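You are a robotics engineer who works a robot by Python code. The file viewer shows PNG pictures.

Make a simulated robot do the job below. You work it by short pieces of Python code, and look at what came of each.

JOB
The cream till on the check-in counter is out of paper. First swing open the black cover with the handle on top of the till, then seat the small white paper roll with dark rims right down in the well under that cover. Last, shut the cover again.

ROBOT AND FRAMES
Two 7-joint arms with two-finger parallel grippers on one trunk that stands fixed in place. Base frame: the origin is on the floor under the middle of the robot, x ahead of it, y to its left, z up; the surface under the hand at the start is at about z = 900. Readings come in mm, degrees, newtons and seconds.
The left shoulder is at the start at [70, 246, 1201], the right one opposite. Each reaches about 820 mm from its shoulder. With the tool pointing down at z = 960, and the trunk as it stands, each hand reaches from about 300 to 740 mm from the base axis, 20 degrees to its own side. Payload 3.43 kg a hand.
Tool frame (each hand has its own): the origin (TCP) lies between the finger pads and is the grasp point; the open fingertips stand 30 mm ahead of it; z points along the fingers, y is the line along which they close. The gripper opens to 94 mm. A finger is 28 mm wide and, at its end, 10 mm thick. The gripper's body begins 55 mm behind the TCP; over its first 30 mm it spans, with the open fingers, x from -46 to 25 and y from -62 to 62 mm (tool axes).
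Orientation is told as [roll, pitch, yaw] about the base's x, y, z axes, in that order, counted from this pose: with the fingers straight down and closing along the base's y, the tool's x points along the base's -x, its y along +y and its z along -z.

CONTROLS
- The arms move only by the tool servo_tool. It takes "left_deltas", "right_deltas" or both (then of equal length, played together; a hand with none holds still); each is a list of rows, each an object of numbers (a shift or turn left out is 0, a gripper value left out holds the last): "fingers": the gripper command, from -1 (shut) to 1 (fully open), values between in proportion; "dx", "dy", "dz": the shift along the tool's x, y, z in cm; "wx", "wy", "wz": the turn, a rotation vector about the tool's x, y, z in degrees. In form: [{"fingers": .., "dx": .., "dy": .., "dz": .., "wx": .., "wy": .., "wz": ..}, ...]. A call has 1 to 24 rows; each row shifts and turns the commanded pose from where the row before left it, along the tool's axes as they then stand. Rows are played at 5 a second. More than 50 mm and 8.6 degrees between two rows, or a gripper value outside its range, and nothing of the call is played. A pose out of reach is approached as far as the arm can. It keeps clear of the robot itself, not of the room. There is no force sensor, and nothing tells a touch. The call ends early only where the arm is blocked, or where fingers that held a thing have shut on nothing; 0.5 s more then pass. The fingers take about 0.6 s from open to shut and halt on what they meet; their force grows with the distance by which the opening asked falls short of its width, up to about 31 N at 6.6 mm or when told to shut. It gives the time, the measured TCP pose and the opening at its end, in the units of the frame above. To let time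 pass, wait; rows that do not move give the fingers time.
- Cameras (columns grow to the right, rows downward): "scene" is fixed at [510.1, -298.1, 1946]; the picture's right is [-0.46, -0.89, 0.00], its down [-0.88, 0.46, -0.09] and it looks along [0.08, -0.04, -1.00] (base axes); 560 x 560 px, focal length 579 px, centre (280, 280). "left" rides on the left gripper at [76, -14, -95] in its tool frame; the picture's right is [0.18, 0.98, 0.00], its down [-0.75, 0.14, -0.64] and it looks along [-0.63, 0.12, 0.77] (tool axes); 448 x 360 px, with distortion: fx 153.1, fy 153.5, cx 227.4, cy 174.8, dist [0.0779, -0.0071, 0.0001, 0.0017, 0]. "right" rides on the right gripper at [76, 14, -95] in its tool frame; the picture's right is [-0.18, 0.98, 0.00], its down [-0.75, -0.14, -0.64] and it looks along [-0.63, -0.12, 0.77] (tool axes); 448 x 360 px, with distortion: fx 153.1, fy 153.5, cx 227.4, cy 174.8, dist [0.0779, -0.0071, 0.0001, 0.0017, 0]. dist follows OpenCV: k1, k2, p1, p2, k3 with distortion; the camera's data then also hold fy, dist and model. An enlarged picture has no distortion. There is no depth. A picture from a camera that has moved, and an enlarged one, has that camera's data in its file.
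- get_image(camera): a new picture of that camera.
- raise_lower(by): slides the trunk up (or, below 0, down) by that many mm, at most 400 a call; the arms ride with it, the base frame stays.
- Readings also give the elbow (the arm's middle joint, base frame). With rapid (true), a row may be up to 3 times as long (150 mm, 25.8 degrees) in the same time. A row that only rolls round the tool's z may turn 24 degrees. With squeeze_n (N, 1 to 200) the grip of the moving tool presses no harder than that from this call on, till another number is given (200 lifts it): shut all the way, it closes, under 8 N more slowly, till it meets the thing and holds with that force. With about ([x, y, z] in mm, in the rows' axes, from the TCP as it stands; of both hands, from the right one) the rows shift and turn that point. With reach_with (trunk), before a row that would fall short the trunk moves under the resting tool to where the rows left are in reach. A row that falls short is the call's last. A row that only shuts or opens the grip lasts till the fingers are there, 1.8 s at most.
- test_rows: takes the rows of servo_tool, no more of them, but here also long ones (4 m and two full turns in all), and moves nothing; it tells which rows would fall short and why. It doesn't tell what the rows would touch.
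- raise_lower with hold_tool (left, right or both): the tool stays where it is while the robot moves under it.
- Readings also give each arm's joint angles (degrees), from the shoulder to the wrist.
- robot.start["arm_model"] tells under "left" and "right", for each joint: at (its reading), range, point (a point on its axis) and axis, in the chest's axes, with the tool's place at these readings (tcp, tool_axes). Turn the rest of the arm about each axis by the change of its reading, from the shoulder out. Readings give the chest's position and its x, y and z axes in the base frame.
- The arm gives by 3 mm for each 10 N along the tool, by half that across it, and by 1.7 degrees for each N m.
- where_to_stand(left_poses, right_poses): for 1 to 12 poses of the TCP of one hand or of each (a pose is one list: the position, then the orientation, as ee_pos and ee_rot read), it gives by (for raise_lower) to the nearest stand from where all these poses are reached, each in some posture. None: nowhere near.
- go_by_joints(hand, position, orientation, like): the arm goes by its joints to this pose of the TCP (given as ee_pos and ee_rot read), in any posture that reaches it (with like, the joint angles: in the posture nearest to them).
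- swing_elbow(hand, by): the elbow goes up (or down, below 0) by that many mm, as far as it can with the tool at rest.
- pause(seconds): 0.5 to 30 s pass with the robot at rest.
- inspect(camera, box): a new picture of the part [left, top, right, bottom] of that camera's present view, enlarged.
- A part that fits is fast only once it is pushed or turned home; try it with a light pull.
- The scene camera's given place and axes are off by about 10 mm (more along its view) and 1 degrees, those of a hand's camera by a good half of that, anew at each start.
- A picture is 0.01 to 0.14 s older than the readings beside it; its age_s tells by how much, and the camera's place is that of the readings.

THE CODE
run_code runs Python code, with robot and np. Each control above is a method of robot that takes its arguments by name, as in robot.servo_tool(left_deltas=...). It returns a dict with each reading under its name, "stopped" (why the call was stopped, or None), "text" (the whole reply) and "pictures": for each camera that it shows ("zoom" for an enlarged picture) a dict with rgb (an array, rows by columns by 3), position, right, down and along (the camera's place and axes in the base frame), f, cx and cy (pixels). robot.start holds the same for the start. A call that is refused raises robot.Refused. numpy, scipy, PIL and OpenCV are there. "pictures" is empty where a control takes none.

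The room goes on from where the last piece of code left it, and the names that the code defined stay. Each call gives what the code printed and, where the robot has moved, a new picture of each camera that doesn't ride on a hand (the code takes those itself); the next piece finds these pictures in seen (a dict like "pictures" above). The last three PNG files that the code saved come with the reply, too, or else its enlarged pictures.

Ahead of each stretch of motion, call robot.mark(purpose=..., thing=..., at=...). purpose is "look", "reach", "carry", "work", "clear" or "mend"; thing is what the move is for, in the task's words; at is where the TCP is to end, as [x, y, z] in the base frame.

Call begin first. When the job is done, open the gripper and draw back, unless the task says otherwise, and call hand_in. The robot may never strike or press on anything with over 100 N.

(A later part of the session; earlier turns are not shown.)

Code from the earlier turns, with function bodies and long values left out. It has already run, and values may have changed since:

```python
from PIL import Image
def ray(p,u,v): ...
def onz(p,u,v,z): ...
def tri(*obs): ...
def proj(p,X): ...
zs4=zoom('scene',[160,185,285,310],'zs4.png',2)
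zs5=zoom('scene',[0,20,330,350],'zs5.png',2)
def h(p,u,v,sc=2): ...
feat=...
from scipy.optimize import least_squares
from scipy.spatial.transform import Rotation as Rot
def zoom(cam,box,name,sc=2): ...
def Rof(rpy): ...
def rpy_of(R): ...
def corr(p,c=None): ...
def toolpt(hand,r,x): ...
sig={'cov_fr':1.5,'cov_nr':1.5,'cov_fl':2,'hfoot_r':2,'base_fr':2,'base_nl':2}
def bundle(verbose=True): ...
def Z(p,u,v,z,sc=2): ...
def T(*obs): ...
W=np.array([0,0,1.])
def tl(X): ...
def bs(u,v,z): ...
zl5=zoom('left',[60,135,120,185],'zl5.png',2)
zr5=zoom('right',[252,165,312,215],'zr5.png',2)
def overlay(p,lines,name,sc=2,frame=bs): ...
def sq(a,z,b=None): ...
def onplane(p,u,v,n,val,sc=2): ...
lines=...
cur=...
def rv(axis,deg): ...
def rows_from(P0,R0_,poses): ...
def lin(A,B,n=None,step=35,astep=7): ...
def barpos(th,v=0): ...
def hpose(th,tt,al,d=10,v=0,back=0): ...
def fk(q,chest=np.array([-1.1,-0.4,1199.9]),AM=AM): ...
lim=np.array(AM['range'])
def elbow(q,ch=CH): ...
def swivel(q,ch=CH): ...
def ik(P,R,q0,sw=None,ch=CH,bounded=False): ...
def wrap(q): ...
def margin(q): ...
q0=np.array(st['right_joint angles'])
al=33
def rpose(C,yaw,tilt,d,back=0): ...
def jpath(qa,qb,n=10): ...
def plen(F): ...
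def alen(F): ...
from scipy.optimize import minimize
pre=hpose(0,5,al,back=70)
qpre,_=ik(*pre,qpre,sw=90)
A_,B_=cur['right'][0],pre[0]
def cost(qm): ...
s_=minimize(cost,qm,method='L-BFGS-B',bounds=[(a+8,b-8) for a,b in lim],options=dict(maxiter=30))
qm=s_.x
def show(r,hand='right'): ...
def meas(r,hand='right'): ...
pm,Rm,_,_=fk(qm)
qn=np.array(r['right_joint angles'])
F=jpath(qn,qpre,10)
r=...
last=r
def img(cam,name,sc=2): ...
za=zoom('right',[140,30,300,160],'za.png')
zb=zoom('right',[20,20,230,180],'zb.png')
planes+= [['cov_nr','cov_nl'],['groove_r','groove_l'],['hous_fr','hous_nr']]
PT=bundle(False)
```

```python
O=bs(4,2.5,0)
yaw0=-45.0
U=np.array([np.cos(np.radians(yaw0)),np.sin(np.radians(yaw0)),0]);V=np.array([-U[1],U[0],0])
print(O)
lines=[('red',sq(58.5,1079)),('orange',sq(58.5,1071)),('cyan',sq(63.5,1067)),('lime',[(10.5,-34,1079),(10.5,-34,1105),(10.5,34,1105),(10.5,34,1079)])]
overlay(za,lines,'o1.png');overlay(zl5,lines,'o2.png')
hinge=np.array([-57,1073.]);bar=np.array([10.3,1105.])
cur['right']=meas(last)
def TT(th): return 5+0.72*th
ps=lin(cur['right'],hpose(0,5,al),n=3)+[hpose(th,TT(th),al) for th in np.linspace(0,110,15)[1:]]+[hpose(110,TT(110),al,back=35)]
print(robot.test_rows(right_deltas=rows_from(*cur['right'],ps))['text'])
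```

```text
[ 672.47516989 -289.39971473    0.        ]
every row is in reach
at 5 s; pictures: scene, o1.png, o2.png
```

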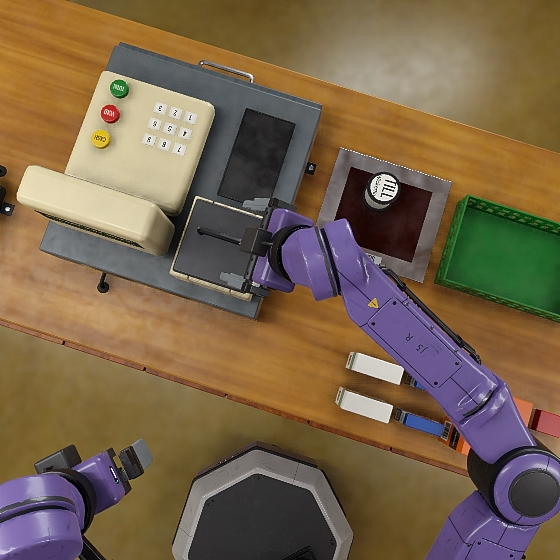

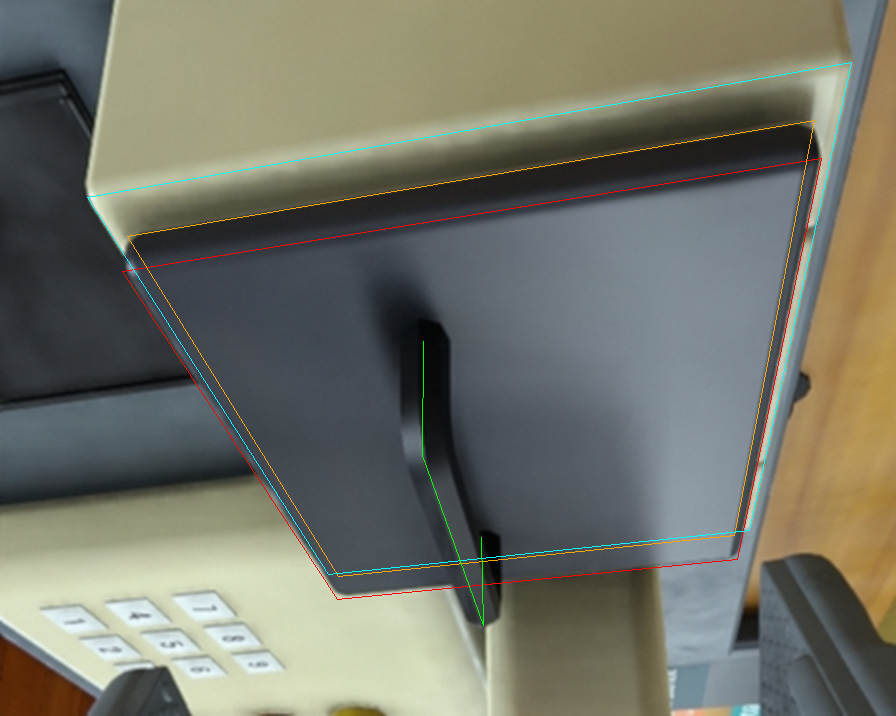

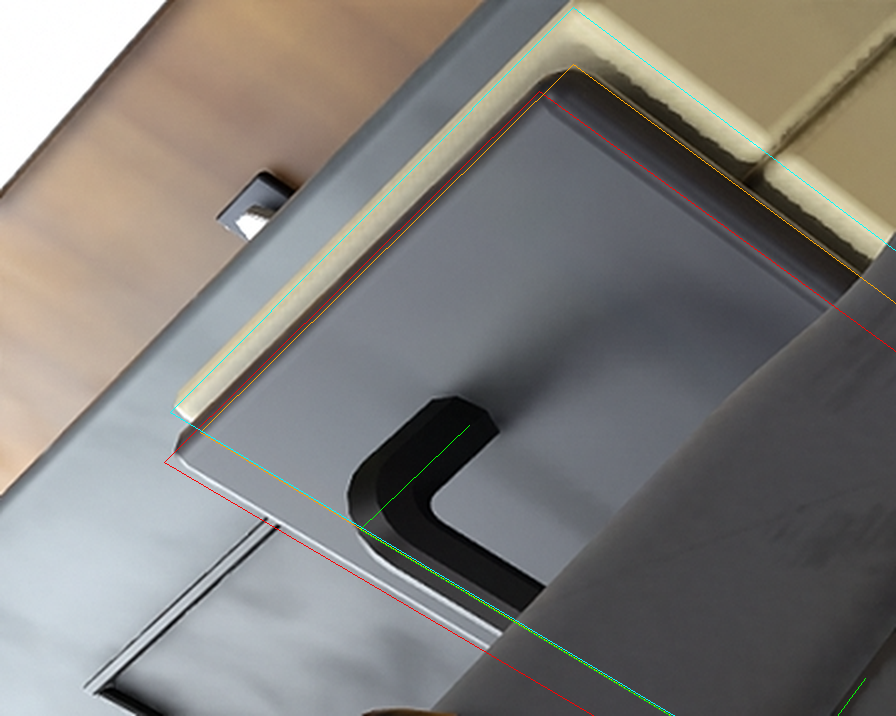

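```python
hinge=np.array([-58,1073.5]);bar=np.array([10.0,1103.5])
def g(mm): return float(np.clip(mm/94.3*2-1,-1,1))
def play(poses,**kw):
    global last
    rows=rows_from(*cur['right'],poses)
    r=robot.servo_tool(right_deltas=rows,**kw);last=r
    cur['right']=(poses[-1][0],poses[-1][1])
    show(r)
    P,R=meas(r)
    print('err (u,v,z)',np.array([(P-poses[-1][0])@a for a in (U,V,W)]).round(1),'rot err',Rot.from_matrix(poses[-1][1].T@R).as_rotvec(degrees=True).round(1))
    extra=[l for l in r['text'].split('\n') if not l.startswith(('time_s','left_','right_','trunk','chest'))]
    if extra: print(extra)
    return r
def along(A,B,ts,f=None):
    w=Rot.from_matrix(A[1].T@B[1]).as_rotvec()
    return [(A[0]+(B[0]-A[0])*t,A[1]@Rot.from_rotvec(w*t).as_matrix(),f) for t in ts]
G=hpose(0,5,al)
robot.mark(purpose='reach',thing='handle of the black cover',at=G[0].round().tolist())
ps=along(cur['right'],G,[.15,.4,.65,.85,.96,1],g(36))+[(G[0],G[1],-1)]
r=play(ps,squeeze_n=18)
zc=zoom('right',[130,60,320,210],'zc.png')
lines=[('red',sq(58.5,1078)),('orange',sq(58.5,1071)),('cyan',sq(63.5,1067)),('lime',[(10,-34,1078),(10,-34,1103.5),(10,34,1103.5),(10,34,1078)])]
overlay(zc,lines,'zc.png')
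```

```text
t 8.1 stop None pos [671.1, -303.3, 1120.9] [   8.9  -10.8 1120.9] rot [-5.9, -32.9, 48.2] gap 9.8 q [105.1, 51.9, 80.1, 73.0, 88.0, 74.0, 131.3] elb [267.8, -455.5, 1248.9] chest [-0.9, -0.3, 1199.4]
err (u,v,z) [0.3 0.1 0.7] rot err [-0. -0.  0.]
["right joints allow a turn about the tool's z of: [40.0, -300.0]"]
zc.png (358, 448, 3) 372.1 229.9 270.5
at 8 s; pictures: scene, zc.png
```

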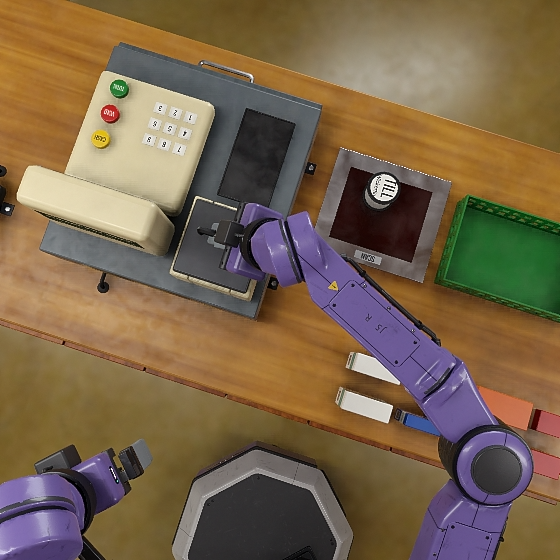

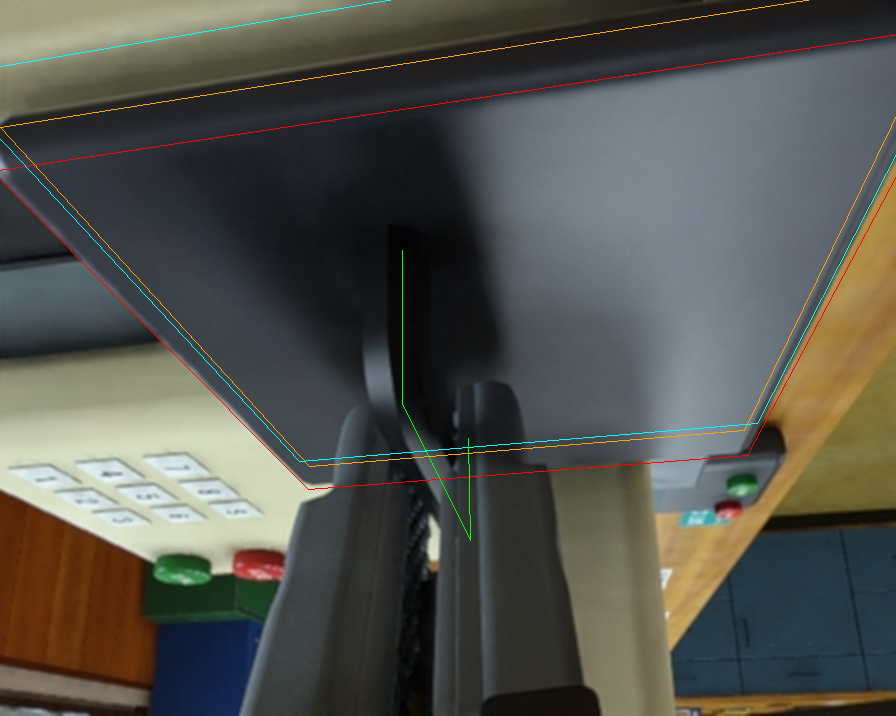

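```python
robot.mark(purpose='work',thing='black cover (swing open)',at=hpose(100,TT(100),al)[0].round().tolist())
r=play([hpose(th,TT(th),al) for th in (2,6,11,17,23,28,30)])
def cover_lines(th,hg=None):
    hg=hinge if hg is None else hg
    c,s=np.cos(np.radians(th)),np.sin(np.radians(th))
    def f(L): return [(hg[0]+(u-hg[0])*c-(z-hg[1])*s,v,hg[1]+(u-hg[0])*s+(z-hg[1])*c) for u,v,z in L]
    return [('red',f(sq(58.5,1078))),('orange',f(sq(58.5,1071))),('cyan',sq(63.5,1067)),('lime',f([(10,-34,1078),(10,-34,1103.5),(10,34,1103.5),(10,34,1078)]))]
zd=zoom('right',[90,0,380,230],'zd.png');overlay(zd,cover_lines(30),'o1.png')
zld=zoom('left',[50,110,150,210],'zld.png');overlay(zld,cover_lines(30),'zld.png')
```

```text
t 10.2 stop None pos [649.3, -281.5, 1148.7] [ -22.   -10.8 1148.7] rot [-31.1, -29.2, 61.4] gap 9.7 q [112.9, 57.7, 75.2, 94.5, 64.4, 66.4, 149.9] elb [236.3, -477.3, 1259.9] chest [0.1, -0.1, 1199.4]
err (u,v,z) [-0.4  0.1  0.2] rot err [ 0.2 -0.1 -0.1]
["right joints allow a turn about the tool's z of: [20.0, -320.0]"]
zd.png (358, 448, 3) 251.9 214.1 267.3
zld.png (358, 448, 3) 564.3 666.8 231.5
at 10 s; pictures: scene, zd.png, o1.png, zld.png
```

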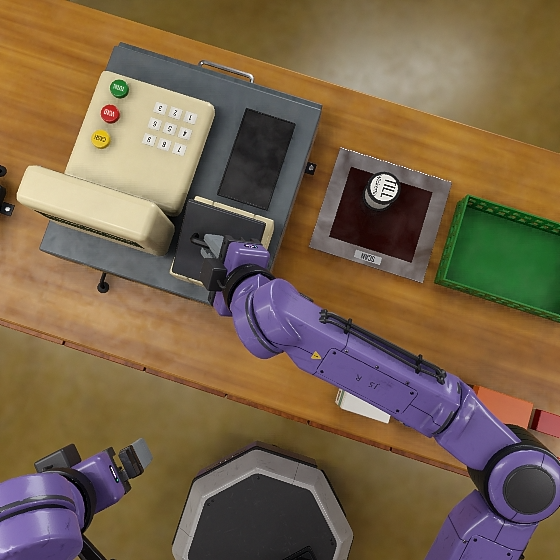

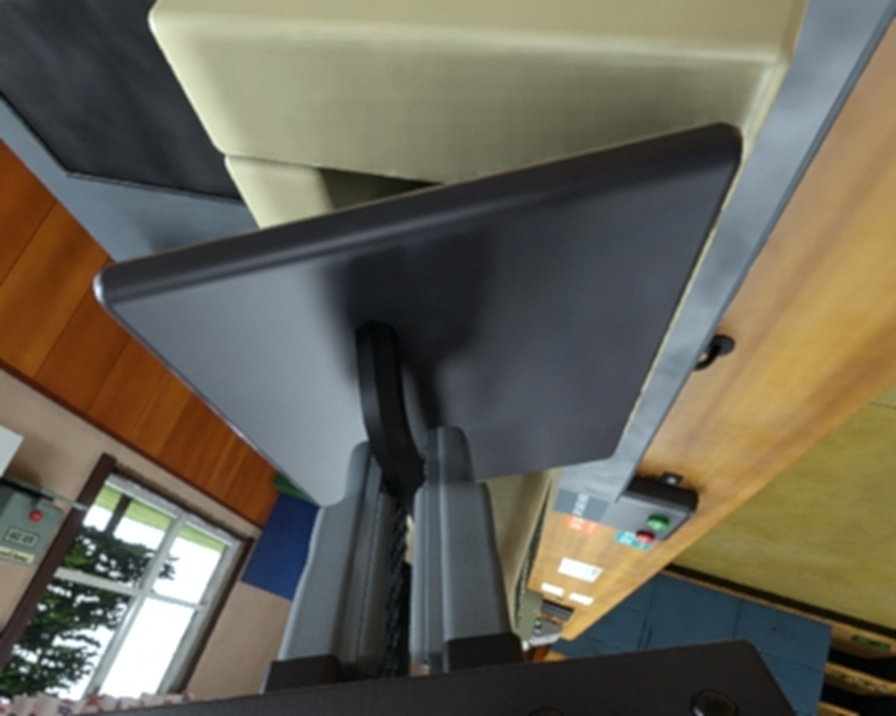

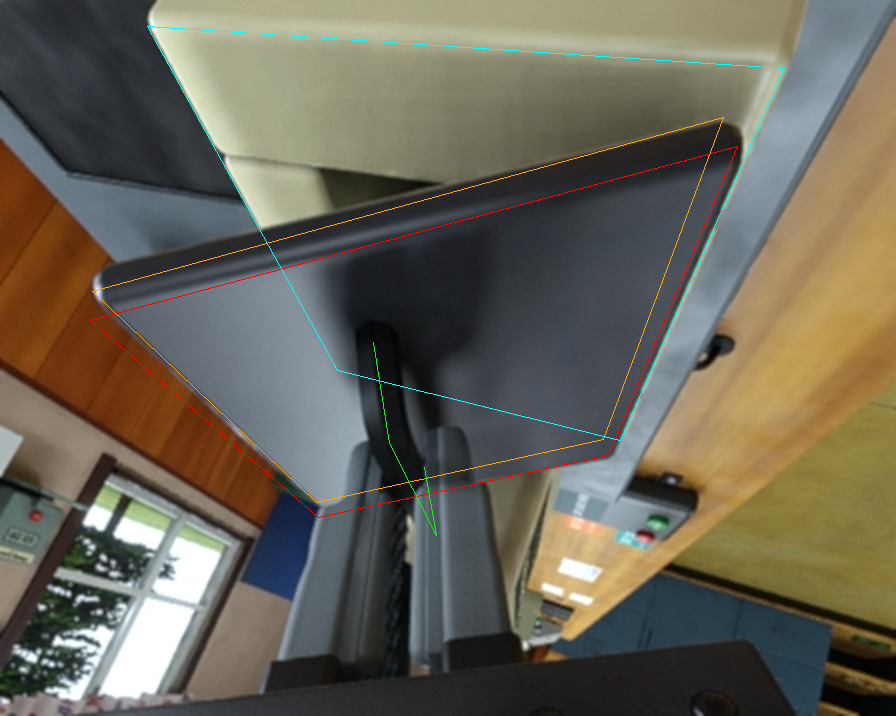

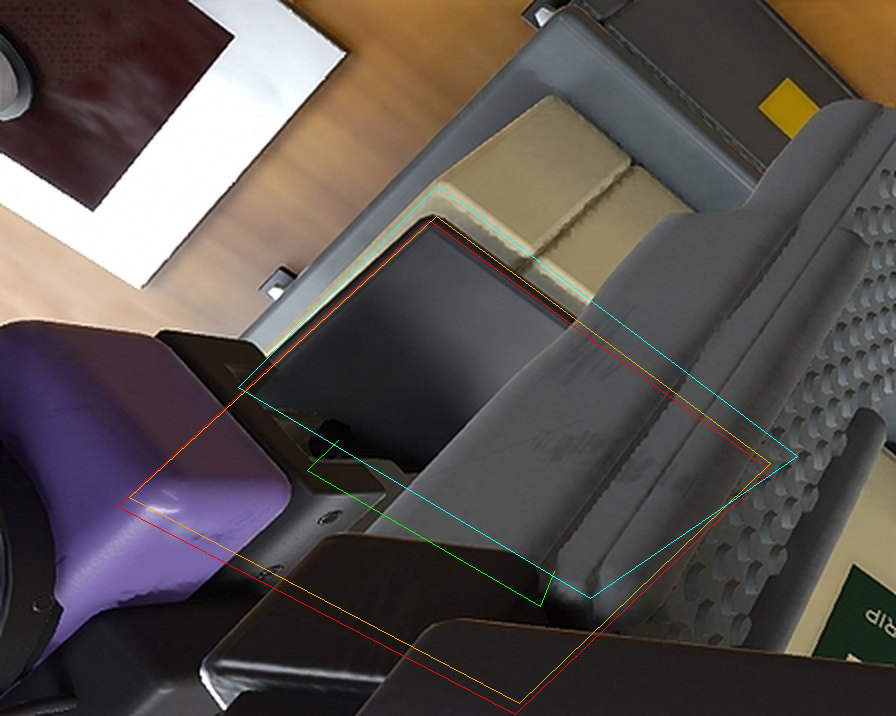

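```python
e1=[onplane(zd,u,v,V,-57.5) for u,v in ((112,263),(440,186),(718,122))]
e0=[onplane(za,u,v,V,-57.5) for u,v in ((140,233),(450,181),(795,123))]
print(e0,e1)
for e in (e0,e1): print(np.degrees(np.arctan2(e[0][2]-e[2][2],e[0][0]-e[2][0])))
print('well corner',tl(Z(zd,319,167,1066)))
ps=[hpose(th,TT(th),al) for th in np.linspace(30,110,13)[1:]]+[hpose(110,TT(110),al,back=35)]
print(robot.test_rows(right_deltas=rows_from(*cur['right'],ps))['text'])
overlay(zd,cover_lines(28.3,np.array([-58,1075])),'o1.png')
```

```text
[array([  56.8,  -57.5, 1069.5]), array([   0.4,  -57.5, 1069.5]), array([ -55.8,  -57.5, 1069.5])] [array([  44.9,  -57.5, 1122. ]), array([ -13.7,  -57.5, 1092.3]), array([ -56.7,  -57.5, 1070.8])]
0.0
26.745225990446226
well corner [  32.8  -35.1 1066. ]
every row is in reach
at 10 s; pictures: scene, o1.png
```

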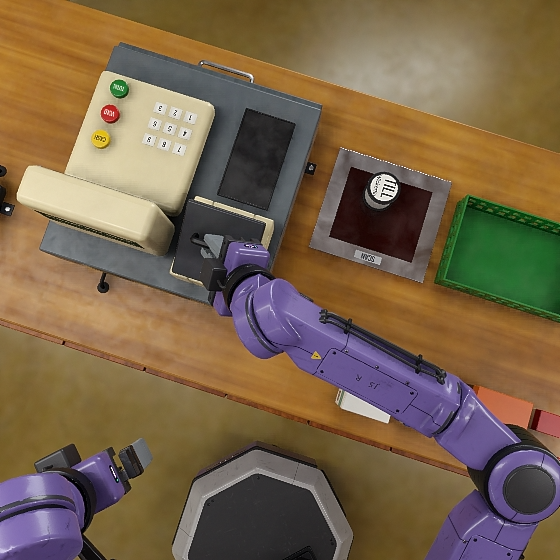

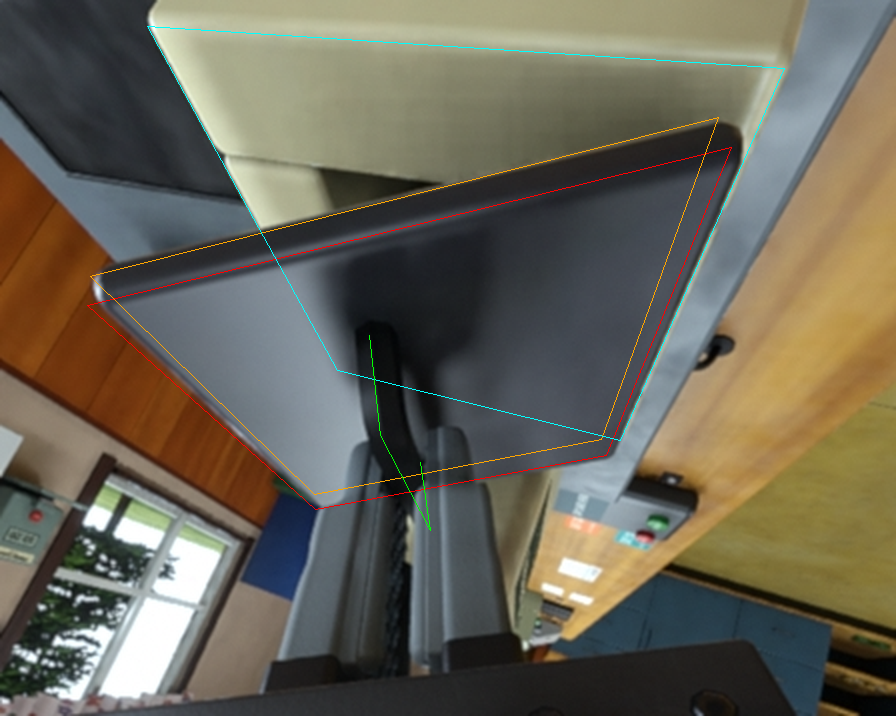

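```python
hinge=np.array([-58.5,1070.0])
s_=least_squares(lambda x:hpose(x[0],TT(30),al,d=x[1])[0]-cur['right'][0],[28,8]);th1,d1=s_.x;print(th1,d1)
ths=[31,37,44,51,58,65,72,79,85,90,93,95]
def tt2(th): return np.interp(th,[th1,110],[TT(30),TT(110)])
def d2(th): return np.interp(th,[th1,95],[d1,8])
r=play([hpose(th,tt2(th),al,d=d2(th)) for th in ths])
ze=zoom('right',[80,0,400,250],'ze.png');overlay(ze,cover_lines(95),'o1.png')
zse=zoom('scene',[140,185,285,330],'zse.png')
```

```text
28.400279584448647 8.951449031256935
t 13.3 stop None pos [582.1, -213.7, 1144.4] [-117.4  -10.4 1144.4] rot [-76.9, -8.6, 77.5] gap 9.7 q [103.2, 57.5, 73.7, 126.2, -13.0, 91.4, 167.3] elb [247.4, -475.4, 1235.5] chest [0.7, 1.8, 1201.8]
err (u,v,z) [-1.9  1.6  3.9] rot err [ 0.7 -0.5 -0.4]
["right joints allow a turn about the tool's z of: [50.0, -310.0]"]
ze.png (358, 448, 3) 230.2 209.0 245.3
zse.png (560, 560, 3) 2236.7 540.7 366.9
at 13 s; pictures: scene, ze.png, o1.png, zse.png
```

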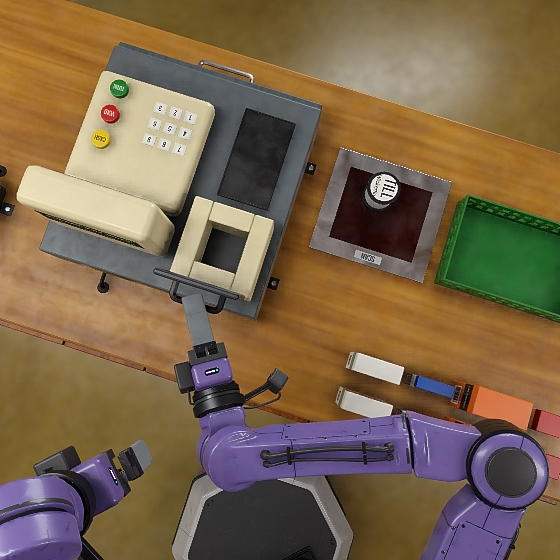

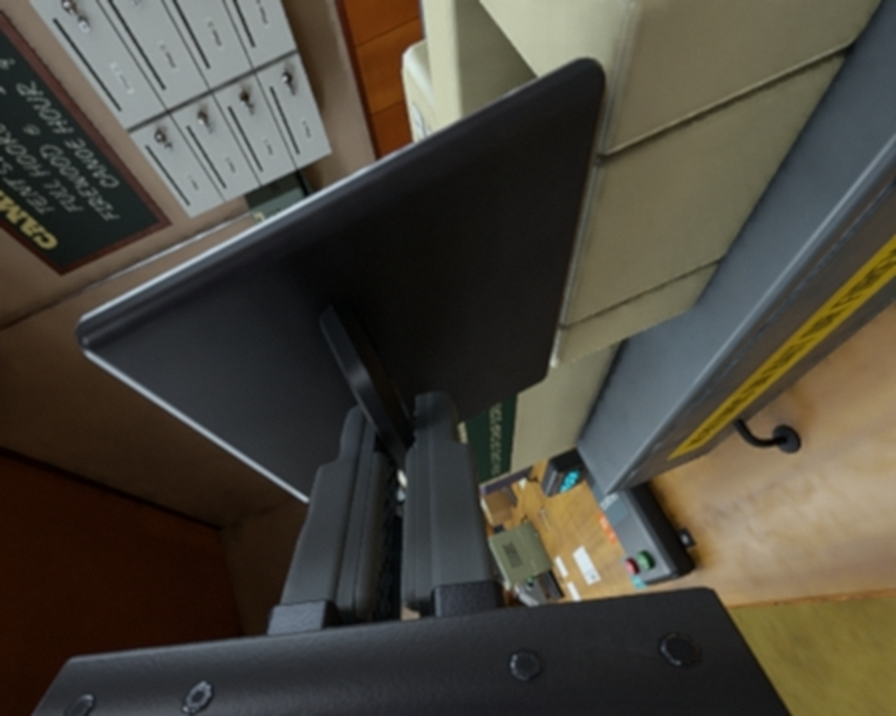

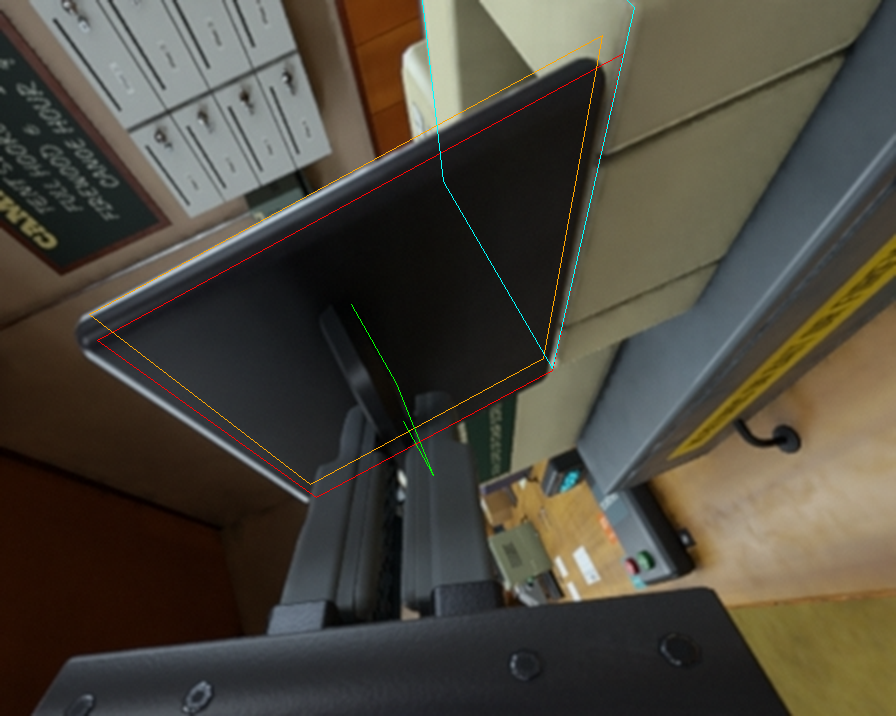

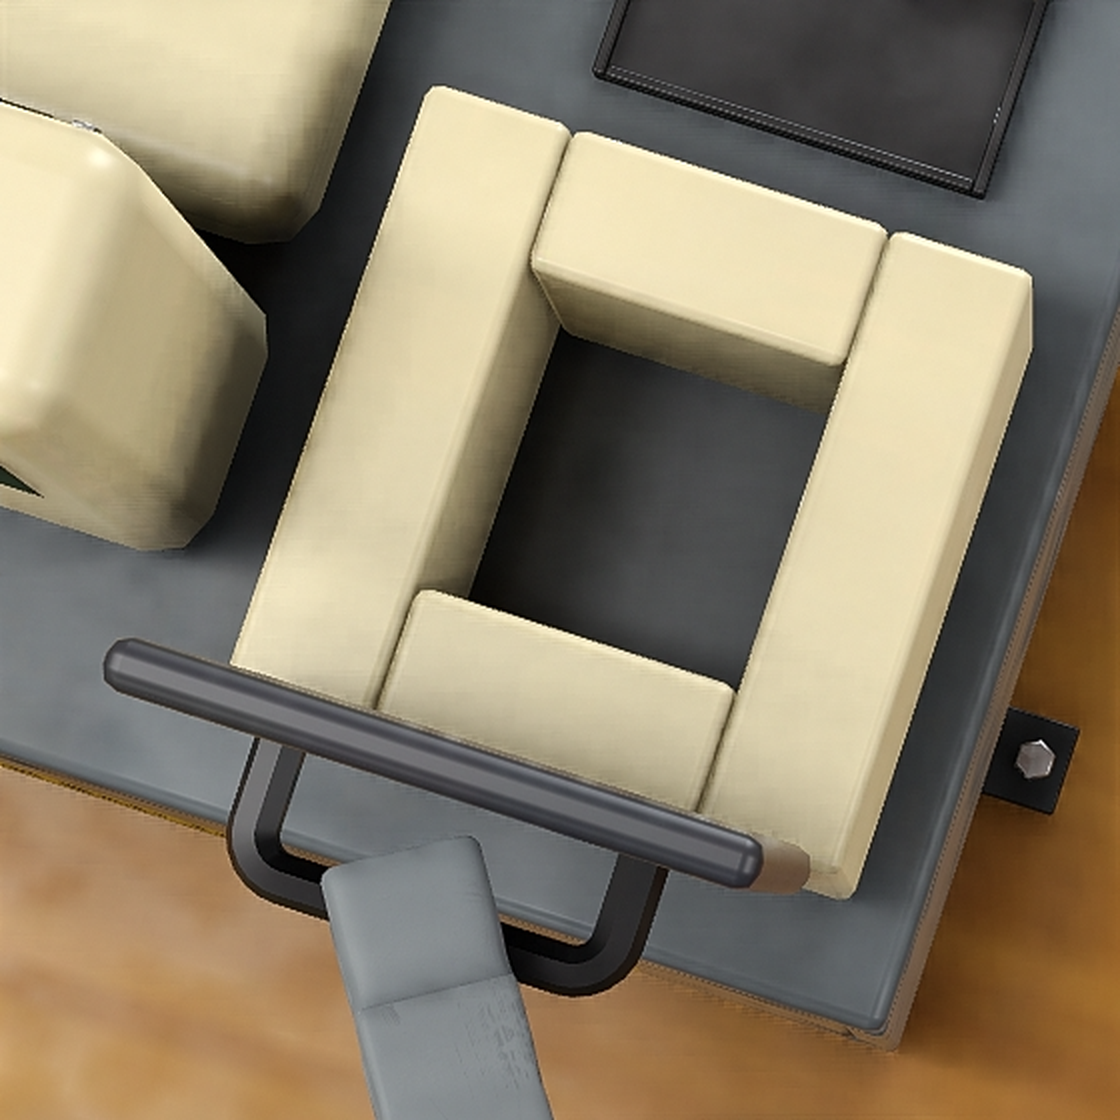

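```python
e2=[onplane(ze,u,v,V,-57.5) for u,v in ((90,313),(330,187),(577,58))]
print(e2,np.degrees(np.arctan2(e2[0][2]-e2[2][2],e2[0][0]-e2[2][0])))
print('ends',onplane(ze,77,335,V,-57),onplane(ze,604,72,V,-57),' closed',onplane(za,126,255,V,-57),onplane(za,817,142,V,-57),' 27:',onplane(zd,95,286,V,-57),onplane(zd,740,140,V,-57))
print('top edge',tl(Z(zse,128,664,1188)),tl(Z(zse,738,862,1188)))
print('bar',tl(Z(zse,300,893,1140)),tl(Z(zse,560,972,1140)))
P,R=meas(last); print('bar by hand',tl(P+R[:,2]*22))
def solve_h(p0,p1,th):
    c,s=np.cos(np.radians(th)),np.sin(np.radians(th));Rm=np.array([[c,-s],[s,c]])
    return np.linalg.solve(np.eye(2)-Rm,np.array(p1)-Rm@np.array(p0))
m0=(onplane(za,126,255,V,-57)+onplane(za,817,142,V,-57))[[0,2]]/2
m2=(onplane(ze,77,335,V,-57)+onplane(ze,604,72,V,-57))[[0,2]]/2
th2=np.degrees(np.arctan2(e2[0][2]-e2[2][2],e2[0][0]-e2[2][0]))
print(solve_h(m0,m2,th2), solve_h(bar,tl(P+R[:,2]*22)[[0,2]],th2))
print('well',[tl(Z(zse,u,v,1065.5)) for u,v in ((529,267),(843,369),(737,688),(420,587))])
for z in (995,1000,1005,1010): print(z,tl(Z(zse,562,328,z)))
```

```text
[array([ -68. ,  -57.5, 1187.1]), array([ -64.4,  -57.5, 1131.8]), array([ -60.8,  -57.5, 1076. ])] 93.70795264191358
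ends [ -71.4  -57.  1191.1] [ -66.7  -57.  1073.2]  closed [  59.4  -57.  1073.5] [ -58.8  -57.  1073.6]  27: [  46.3  -57.  1127.5] [ -60.9  -57.  1073.6]
top edge [ -73.9   55.1 1188. ] [ -74.5  -55.6 1188. ]
bar [-101.4   22.9 1140. ] [-100.7  -26.7 1140. ]
bar by hand [ -99.8    1.8 1139.5]
[ -61.83763389 1070.34942559] [ -61.77124266 1070.04270988]
well [array([  34. ,   33.1, 1065.5]), array([  33.5,  -33.7, 1065.5]), array([ -34.6,  -33.5, 1065.5]), array([ -34.5,   33.3, 1065.5])]
995 [ 35.4  34.5 995. ]
1000 [  34.6   33.7 1000. ]
1005 [  33.8   32.9 1005. ]
1010 [  33.   32. 1010.]
at 13 s; pictures: none, as the robot has not moved
```

```python
hinge=np.array([-62,1070.3])
def tt3(th): return tt2(95)+(th-93.7)*0.8
robot.mark(purpose='work',thing='black cover (swing open)',at=hpose(103,tt3(103),al,d=8)[0].round().tolist())
r=play([hpose(th,tt3(th),al,d=8) for th in (96,99,101.5,103)])
zf=zoom('right',[80,0,400,250],'zf.png');overlay(zf,cover_lines(103),'zf.png')
zsf=zoom('scene',[140,185,285,330],'zsf.png');overlay(zsf,cover_lines(103),'zsf.png')
```

```text
t 14.5 stop None pos [577.1, -207.8, 1138.2] [-125.1   -9.7 1138.2] rot [-82.8, -4.8, 77.9] gap 9.8 q [102.9, 55.5, 69.6, 127.5, -24.2, 97.1, 166.5] elb [254.3, -470.2, 1233.8] chest [1.6, 0.2, 1201.2]
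err (u,v,z) [3.6 2.2 2.3] rot err [ 0.3 -0.2 -0.1]
["right joints allow a turn about the tool's z of: [50.0, -290.0]"]
zf.png (358, 448, 3) 230.2 209.0 245.3
zsf.png (560, 560, 3) 2236.7 540.7 366.9
at 14 s; pictures: scene, zf.png, zsf.png
```

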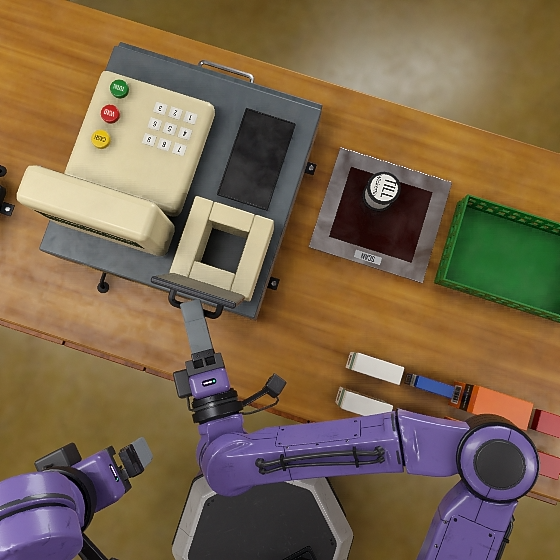

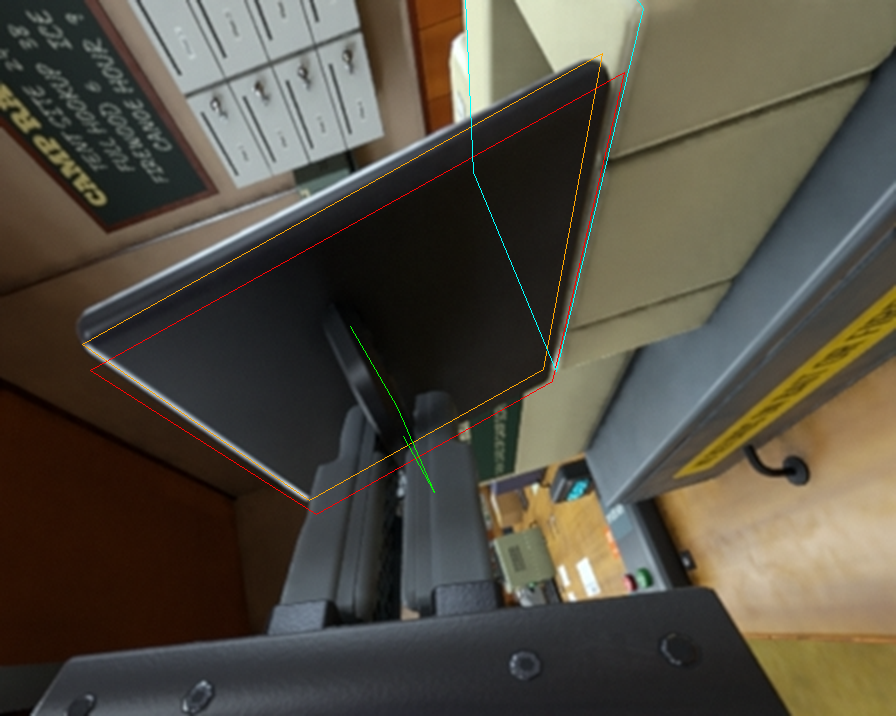

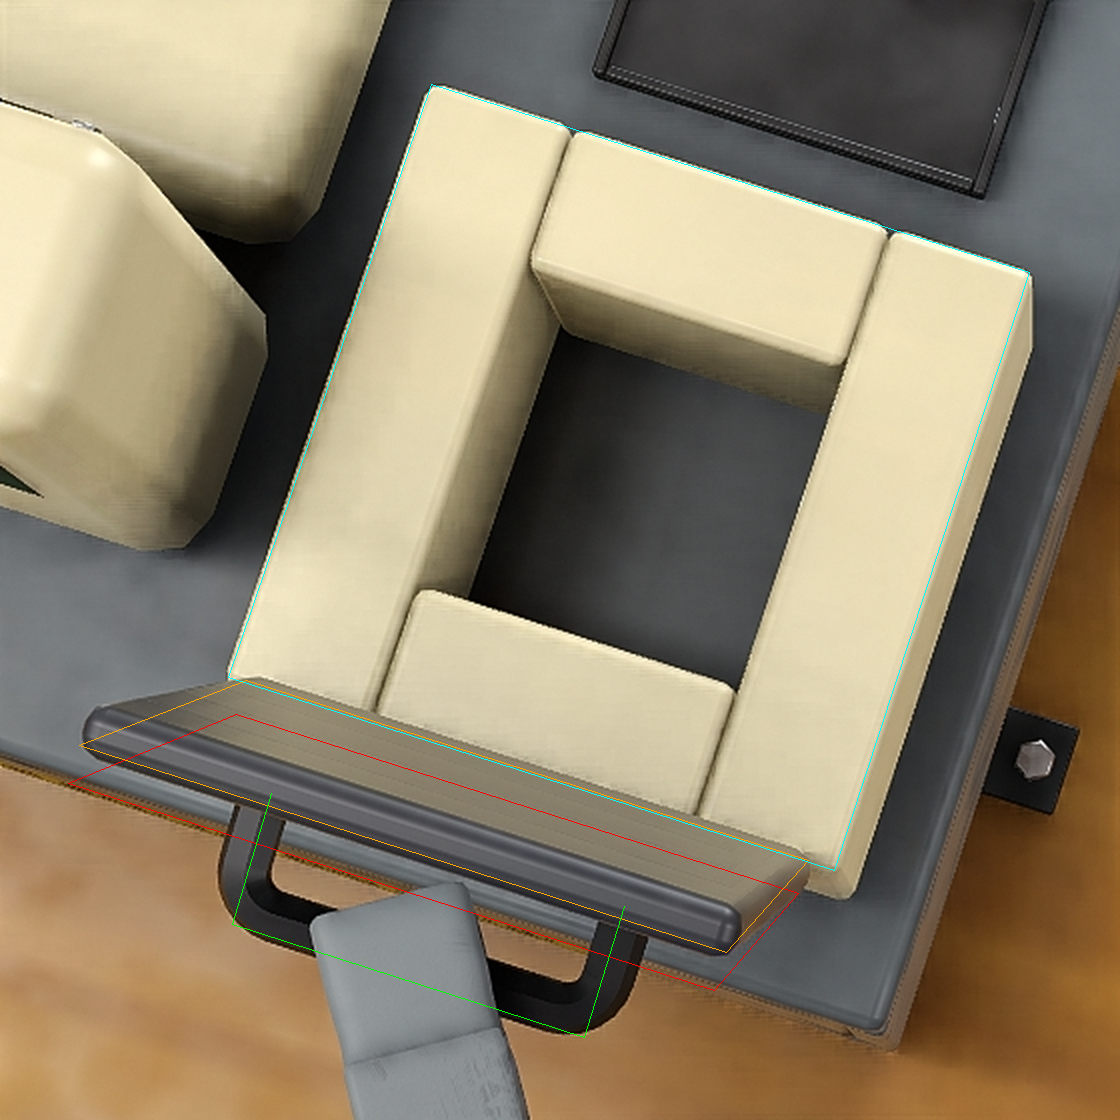

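```python
e3=[onplane(zf,u,v,V,-57.5) for u,v in ((90,311),(586,57))];th_open=np.degrees(np.arctan2(e3[0][2]-e3[1][2],e3[0][0]-e3[1][0]));print('cover',th_open)
Gopen=meas(last);print('bar by hand',tl(Gopen[0]+Gopen[1][:,2]*22),tl(barpos(th_open)))
def grid(x,y,z,n=4): return np.array(np.meshgrid(np.linspace(*x,n),np.linspace(*y,n),np.linspace(*z,n))).reshape(3,-1).T
def grip_pts(gap):
    a=gap/2
    return np.vstack([grid((-14,14),(a,a+10),(8,30)),grid((-14,14),(-a-10,-a),(8,30)),grid((-14,14),(a,a+15),(-55,8)),grid((-14,14),(-a-15,-a),(-55,8)),
      grid((-46,25),(-45,45),(-135,-55),5),grid((56,100),(-8,36),(-125,-78)),grid((-45,45),(-45,45),(-235,-145))])
def boxd(p,lo,hi): return np.linalg.norm(np.maximum(np.maximum(np.array(lo)-p,p-np.array(hi)),0),axis=1).min()
def clear(P,R,gap,th,extra=None):
    g_=grip_pts(gap) if extra is None else extra
    X=P+g_@R.T-O;p=np.stack([X@U,X@V,X[:,2]],1)
    c,s=np.cos(np.radians(th)),np.sin(np.radians(th));du=p[:,0]-hinge[0];dz=p[:,2]-hinge[1]
    pc=np.stack([hinge[0]+du*c+dz*s,p[:,1],hinge[1]-du*s+dz*c],1)
    D=dict(cover=boxd(pc,(-59,-58,1070),(59,58,1078)),handle=min(boxd(pc,(5,-38,1098.5),(15,38,1108.5)),boxd(pc,(5,-39,1078),(15,-29,1104)),boxd(pc,(5,29,1078),(15,39,1104))),hous=boxd(p,(-64,-64,990),(64,64,1066.5)),base=boxd(p,(-88,-82,900),(295,300,1004)),tower=boxd(p,(-42,90,990),(20,290,1185)),boxes=boxd(p,(-190,-430,900),(-88,-255,1000)))
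    return {k:int(v) for k,v in D.items()}
def bez(C,t):
    C=[np.array(c,float) for c in C]
    while len(C)>1: C=[C[i]*(1-t)+C[i+1]*t for i in range(len(C)-1)]
    return C[0]
def trap(n,a=0.2,b=None):
    b=a if b is None else b
    t=(np.arange(n)+.5)/n;v=np.minimum(1,np.minimum(t/a if a else 1,(1-t)/b if b else 1));s=np.cumsum(v);return s/s[-1]
def steps(ps,start=None):
    rw=rows_from(*(start or cur['right']),ps)
    return [round(10*float(np.linalg.norm([r_['dx'],r_['dy'],r_['dz']]))) for r_ in rw],[round(float(np.linalg.norm([r_['wx'],r_['wy'],r_['wz']])),1) for r_ in rw]
rollc=PT['roll_top'].copy();print(rollc,tl(rollc))
TAU=28;GP=np.array([3,0,17.])
def rpose(C,yaw,tilt=TAU,back=0):
    R=Rof([0,-tilt,yaw]); return np.array(C)-R@GP-R[:,2]*back,R
P_,R_=rpose(rollc,-8);print('lowest corner below roll top',rollc[2]-(P_+R_@np.array([14,0,30]))[2])
preR=rpose(rollc,-8,back=65)
B1=(Gopen[0]-Gopen[1][:,2]*10,Gopen[1]);B2=(Gopen[0]-Gopen[1][:,2]*27-V*4,Gopen[1])
ps=[(Gopen[0],Gopen[1],g(26)),(Gopen[0],Gopen[1],g(26)),B1+(g(26),),B2+(g(26),)]
n=20
w=Rot.from_matrix(B2[1].T@preR[1]).as_rotvec()
C=[B2[0],B2[0]-U*45-V*120+W*10,preR[0]-preR[1][:,2]*110-U*40,preR[0]]
for s1,s2 in zip(trap(n,0.05,0.25),trap(n,0.2,0.2)):
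    ps.append((bez(C,s1),B2[1]@Rot.from_rotvec(w*s2).as_matrix(),g(np.interp(s1,[0.25,0.7],[26,84]))))
print(steps(ps))
for p_ in ps: print(tl(p_[0]),clear(p_[0],p_[1],(p_[2]+1)/2*94.3,th_open))
print(robot.test_rows(right_deltas=rows_from(*cur['right'],ps))['text'])
print(robot.test_rows(right_deltas=rows_from(*cur['right'],ps[1::2]+[rpose(rollc,-8),rpose(rollc+[0,0,100],-8),rpose(bs(100,-120,1150),15),rpose(bs(0,0,1150),45),rpose(bs(0,0,1087),45)]))['text'])
```

```text
cover 100.14079314611281
bar by hand [-106.9    2.3 1135.5] [-107.4   -0.  1135.3]
[ 656.12336654 -590.11523209  957.69289495] [ 201.1 -224.2  957.7]
lowest corner below roll top 16.642505897810906
([5, 0, 10, 19, 11, 21, 22, 23, 25, 27, 28, 30, 31, 31, 32, 31, 30, 29, 27, 23, 17, 12, 7, 2], [0.4, 0.0, 0.0, 0.0, 0.8, 2.3, 3.8, 5.3, 6.0, 6.0, 6.0, 6.0, 6.0, 6.0, 6.0, 6.0, 6.0, 6.0, 6.0, 6.0, 5.3, 3.8, 2.3, 0.8])
[-125.1   -9.7 1138.2] {'cover': 4, 'handle': 6, 'hous': 54, 'base': 106, 'tower': 95, 'boxes': 144}
[-125.1   -9.7 1138.2] {'cover': 4, 'handle': 6, 'hous': 54, 'base': 106, 'tower': 95, 'boxes': 144}
[-133.4  -15.2 1139.4] {'cover': 11, 'handle': 6, 'hous': 60, 'base': 109, 'tower': 104, 'boxes': 141}
[-147.5  -28.5 1141.6] {'cover': 25, 'handle': 8, 'hous': 72, 'base': 114, 'tower': 123, 'boxes': 136}
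[-150.6  -39.1 1142.4] {'cover': 28, 'handle': 10, 'hous': 75, 'base': 115, 'tower': 133, 'boxes': 131}
[-152.1  -60.4 1143.4] {'cover': 29, 'handle': 18, 'hous': 77, 'base': 116, 'tower': 151, 'boxes': 124}
[-147.7  -81.5 1143.7] {'cover': 31, 'handle': 25, 'hous': 75, 'base': 114, 'tower': 166, 'boxes': 117}
[-138.1 -102.2 1143.2] {'cover': 31, 'handle': 38, 'hous': 75, 'base': 111, 'tower': 181, 'boxes': 108}
[-124.  -122.5 1141.8] {'cover': 43, 'handle': 56, 'hous': 74, 'base': 110, 'tower': 196, 'boxes': 102}
[-105.9 -141.9 1139.5] {'cover': 57, 'handle': 75, 'hous': 72, 'base': 109, 'tower': 208, 'boxes': 99}
[ -84.6 -160.5 1136.3] {'cover': 70, 'handle': 94, 'hous': 76, 'base': 110, 'tower': 221, 'boxes': 96}
[ -60.7 -177.8 1132. ] {'cover': 86, 'handle': 107, 'hous': 85, 'base': 112, 'tower': 234, 'boxes': 94}
[ -34.9 -193.8 1126.7] {'cover': 100, 'handle': 116, 'hous': 96, 'base': 114, 'tower': 247, 'boxes': 91}
[  -7.7 -208.2 1120.3] {'cover': 108, 'handle': 127, 'hous': 106, 'base': 117, 'tower': 258, 'boxes': 88}
[  20.2 -220.9 1112.7] {'cover': 123, 'handle': 143, 'hous': 114, 'base': 119, 'tower': 267, 'boxes': 86}
[  48.  -231.6 1103.9] {'cover': 142, 'handle': 163, 'hous': 120, 'base': 120, 'tower': 275, 'boxes': 89}
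[  75.2 -240.1 1093.8] {'cover': 163, 'handle': 184, 'hous': 126, 'base': 121, 'tower': 283, 'boxes': 96}
[ 101.2 -246.2 1082.4] {'cover': 184, 'handle': 205, 'hous': 133, 'base': 122, 'tower': 290, 'boxes': 106}
[ 125.2 -249.7 1069.7] {'cover': 203, 'handle': 226, 'hous': 139, 'base': 120, 'tower': 299, 'boxes': 118}
[ 144.6 -250.5 1057. ] {'cover': 218, 'handle': 245, 'hous': 144, 'base': 117, 'tower': 304, 'boxes': 130}
[ 157.9 -249.4 1046.3] {'cover': 228, 'handle': 258, 'hous': 148, 'base': 113, 'tower': 307, 'boxes': 138}
[ 166.4 -247.7 1038.2] {'cover': 233, 'handle': 266, 'hous': 151, 'base': 109, 'tower': 308, 'boxes': 144}
[ 171.  -246.3 1033.2] {'cover': 236, 'handle': 269, 'hous': 153, 'base': 107, 'tower': 309, 'boxes': 147}
[ 172.4 -245.8 1031.5] {'cover': 236, 'handle': 271, 'hous': 153, 'base': 106, 'tower': 309, 'boxes': 148}
every row is in reach
right hand would fall short: row 7 (row 7: joint 3, 7 at its end (1 is at the shoulder); short by 53.0 mm and 10.0 degrees; another posture of the arm reaches the last pose; with reach_with the robot looks for a place from which the rows are in reach)
at 14 s; pictures: scene
```

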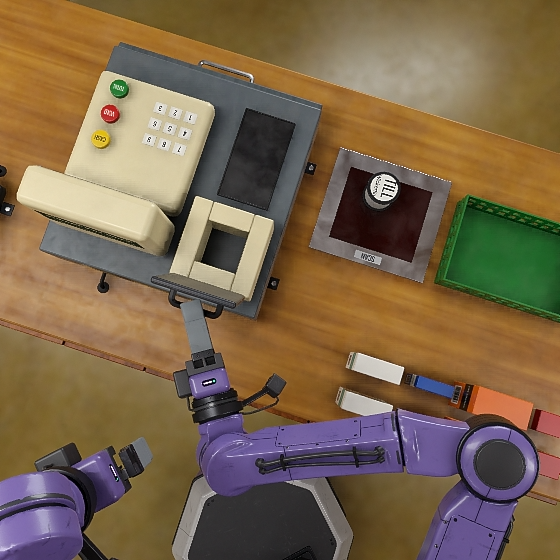

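```python
qn=np.array(last['right_joint angles']);sw0=swivel(qn);print(sw0)
def jcheck(ps,q,sws,pr=True):
    out=[]
    for p_,sw in zip(ps,sws):
        q,e=ik(p_[0],p_[1],q,sw=sw);out.append(q)
        if pr: print(tl(p_[0]),q.round(),round(e,1),round(margin(q)),'elb',elbow(q).round(),'wr',fk(q)[2][5].round())
    return np.array(out)
_=jcheck(ps[2:],qn,np.linspace(sw0,75,22))
```

```text
79.84157916183447
[-133.4  -15.2 1139.4] [103.  56.  70. 129. -25.  99. 166.] 0.0 6 elb [ 253. -470. 1233.] wr [ 383. -168. 1163.]
[-147.5  -28.5 1141.6] [105.  57.  68. 133. -26. 102. 165.] 0.0 7 elb [ 246. -474. 1236.] wr [ 363. -168. 1165.]
[-150.6  -39.1 1142.4] [107.  59.  67. 135. -25. 103. 165.] 0.0 7 elb [ 239. -479. 1239.] wr [ 354. -172. 1167.]
[-152.1  -60.4 1143.4] [110.  62.  64. 139. -24. 103. 167.] 0.0 5 elb [ 222. -490. 1243.] wr [ 339. -183. 1172.]
[-147.7  -81.5 1143.7] [115.  66.  60. 141. -21. 102. 169.] 0.0 3 elb [ 203. -501. 1247.] wr [ 329. -197. 1178.]
[-138.1 -102.2 1143.2] [123.  70.  54. 143. -16. 100. 173.] 0.0 -1 elb [ 181. -510. 1251.] wr [ 325. -214. 1187.]
[-124.  -122.5 1141.8] [133.  74.  45. 143.  -9.  96. 177.] 0.0 -5 elb [ 158. -518. 1255.] wr [ 325. -233. 1196.]
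[-105.9 -141.9 1139.5] [149.  76.  31. 143.  -2.  90. 181.] 0.0 -7 elb [ 134. -524. 1259.] wr [ 329. -256. 1204.]
[ -84.6 -160.5 1136.3] [167.  77.  14. 141.   5.  85. 184.] 0.0 -4 elb [ 113. -528. 1262.] wr [ 336. -282. 1212.]
[ -60.7 -177.8 1132. ] [181.  77.  -1. 137.  13.  79. 186.] 0.0 -113 elb [  97. -529. 1264.] wr [ 347. -309. 1218.]
[ -34.9 -193.8 1126.7] [190.  77.  -9. 133.  20.  73. 187.] 0.0 -104 elb [  87. -529. 1266.] wr [ 360. -339. 1224.]
[  -7.7 -208.2 1120.3] [193.  76. -13. 127.  28.  69. 188.] 0.0 -101 elb [  83. -529. 1268.] wr [ 376. -369. 1228.]
[  20.2 -220.9 1112.7] [191.  76. -12. 121.  36.  65. 187.] 0.0 -103 elb [  85. -529. 1268.] wr [ 393. -401. 1230.]
[  48.  -231.6 1103.9] [184.  76.  -6. 114.  43.  62. 185.] 0.0 -110 elb [  93. -529. 1268.] wr [ 412. -431. 1231.]
[  75.2 -240.1 1093.8] [174.  76.   3. 106.  51.  60. 182.] 0.0 -6 elb [ 106. -528. 1265.] wr [ 433. -461. 1229.]
[ 101.2 -246.2 1082.4] [160.  76.  15.  98.  59.  59. 178.] 0.0 -6 elb [ 122. -526. 1262.] wr [ 454. -490. 1226.]
[ 125.2 -249.7 1069.7] [144.  75.  30.  89.  67.  59. 174.] 0.0 -2 elb [ 142. -523. 1256.] wr [ 476. -516. 1221.]
[ 144.6 -250.5 1057. ] [130.  73.  42.  80.  73.  60. 170.] 0.0 2 elb [ 163. -518. 1249.] wr [ 496. -538. 1215.]
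[ 157.9 -249.4 1046.3] [120.  70.  51.  72.  79.  61. 167.] 0.0 5 elb [ 181. -512. 1243.] wr [ 512. -554. 1209.]
[ 166.4 -247.7 1038.2] [114.  68.  56.  66.  82.  63. 165.] 0.0 7 elb [ 195. -506. 1238.] wr [ 523. -565. 1204.]
[ 171.  -246.3 1033.2] [111.  67.  58.  63.  85.  64. 164.] 0.0 8 elb [ 203. -502. 1235.] wr [ 530. -571. 1200.]
[ 172.4 -245.8 1031.5] [110.  66.  59.  62.  85.  64. 163.] 0.0 9 elb [ 206. -501. 1234.] wr [ 532. -573. 1199.]
at 14 s; pictures: none, as the robot has not moved
```

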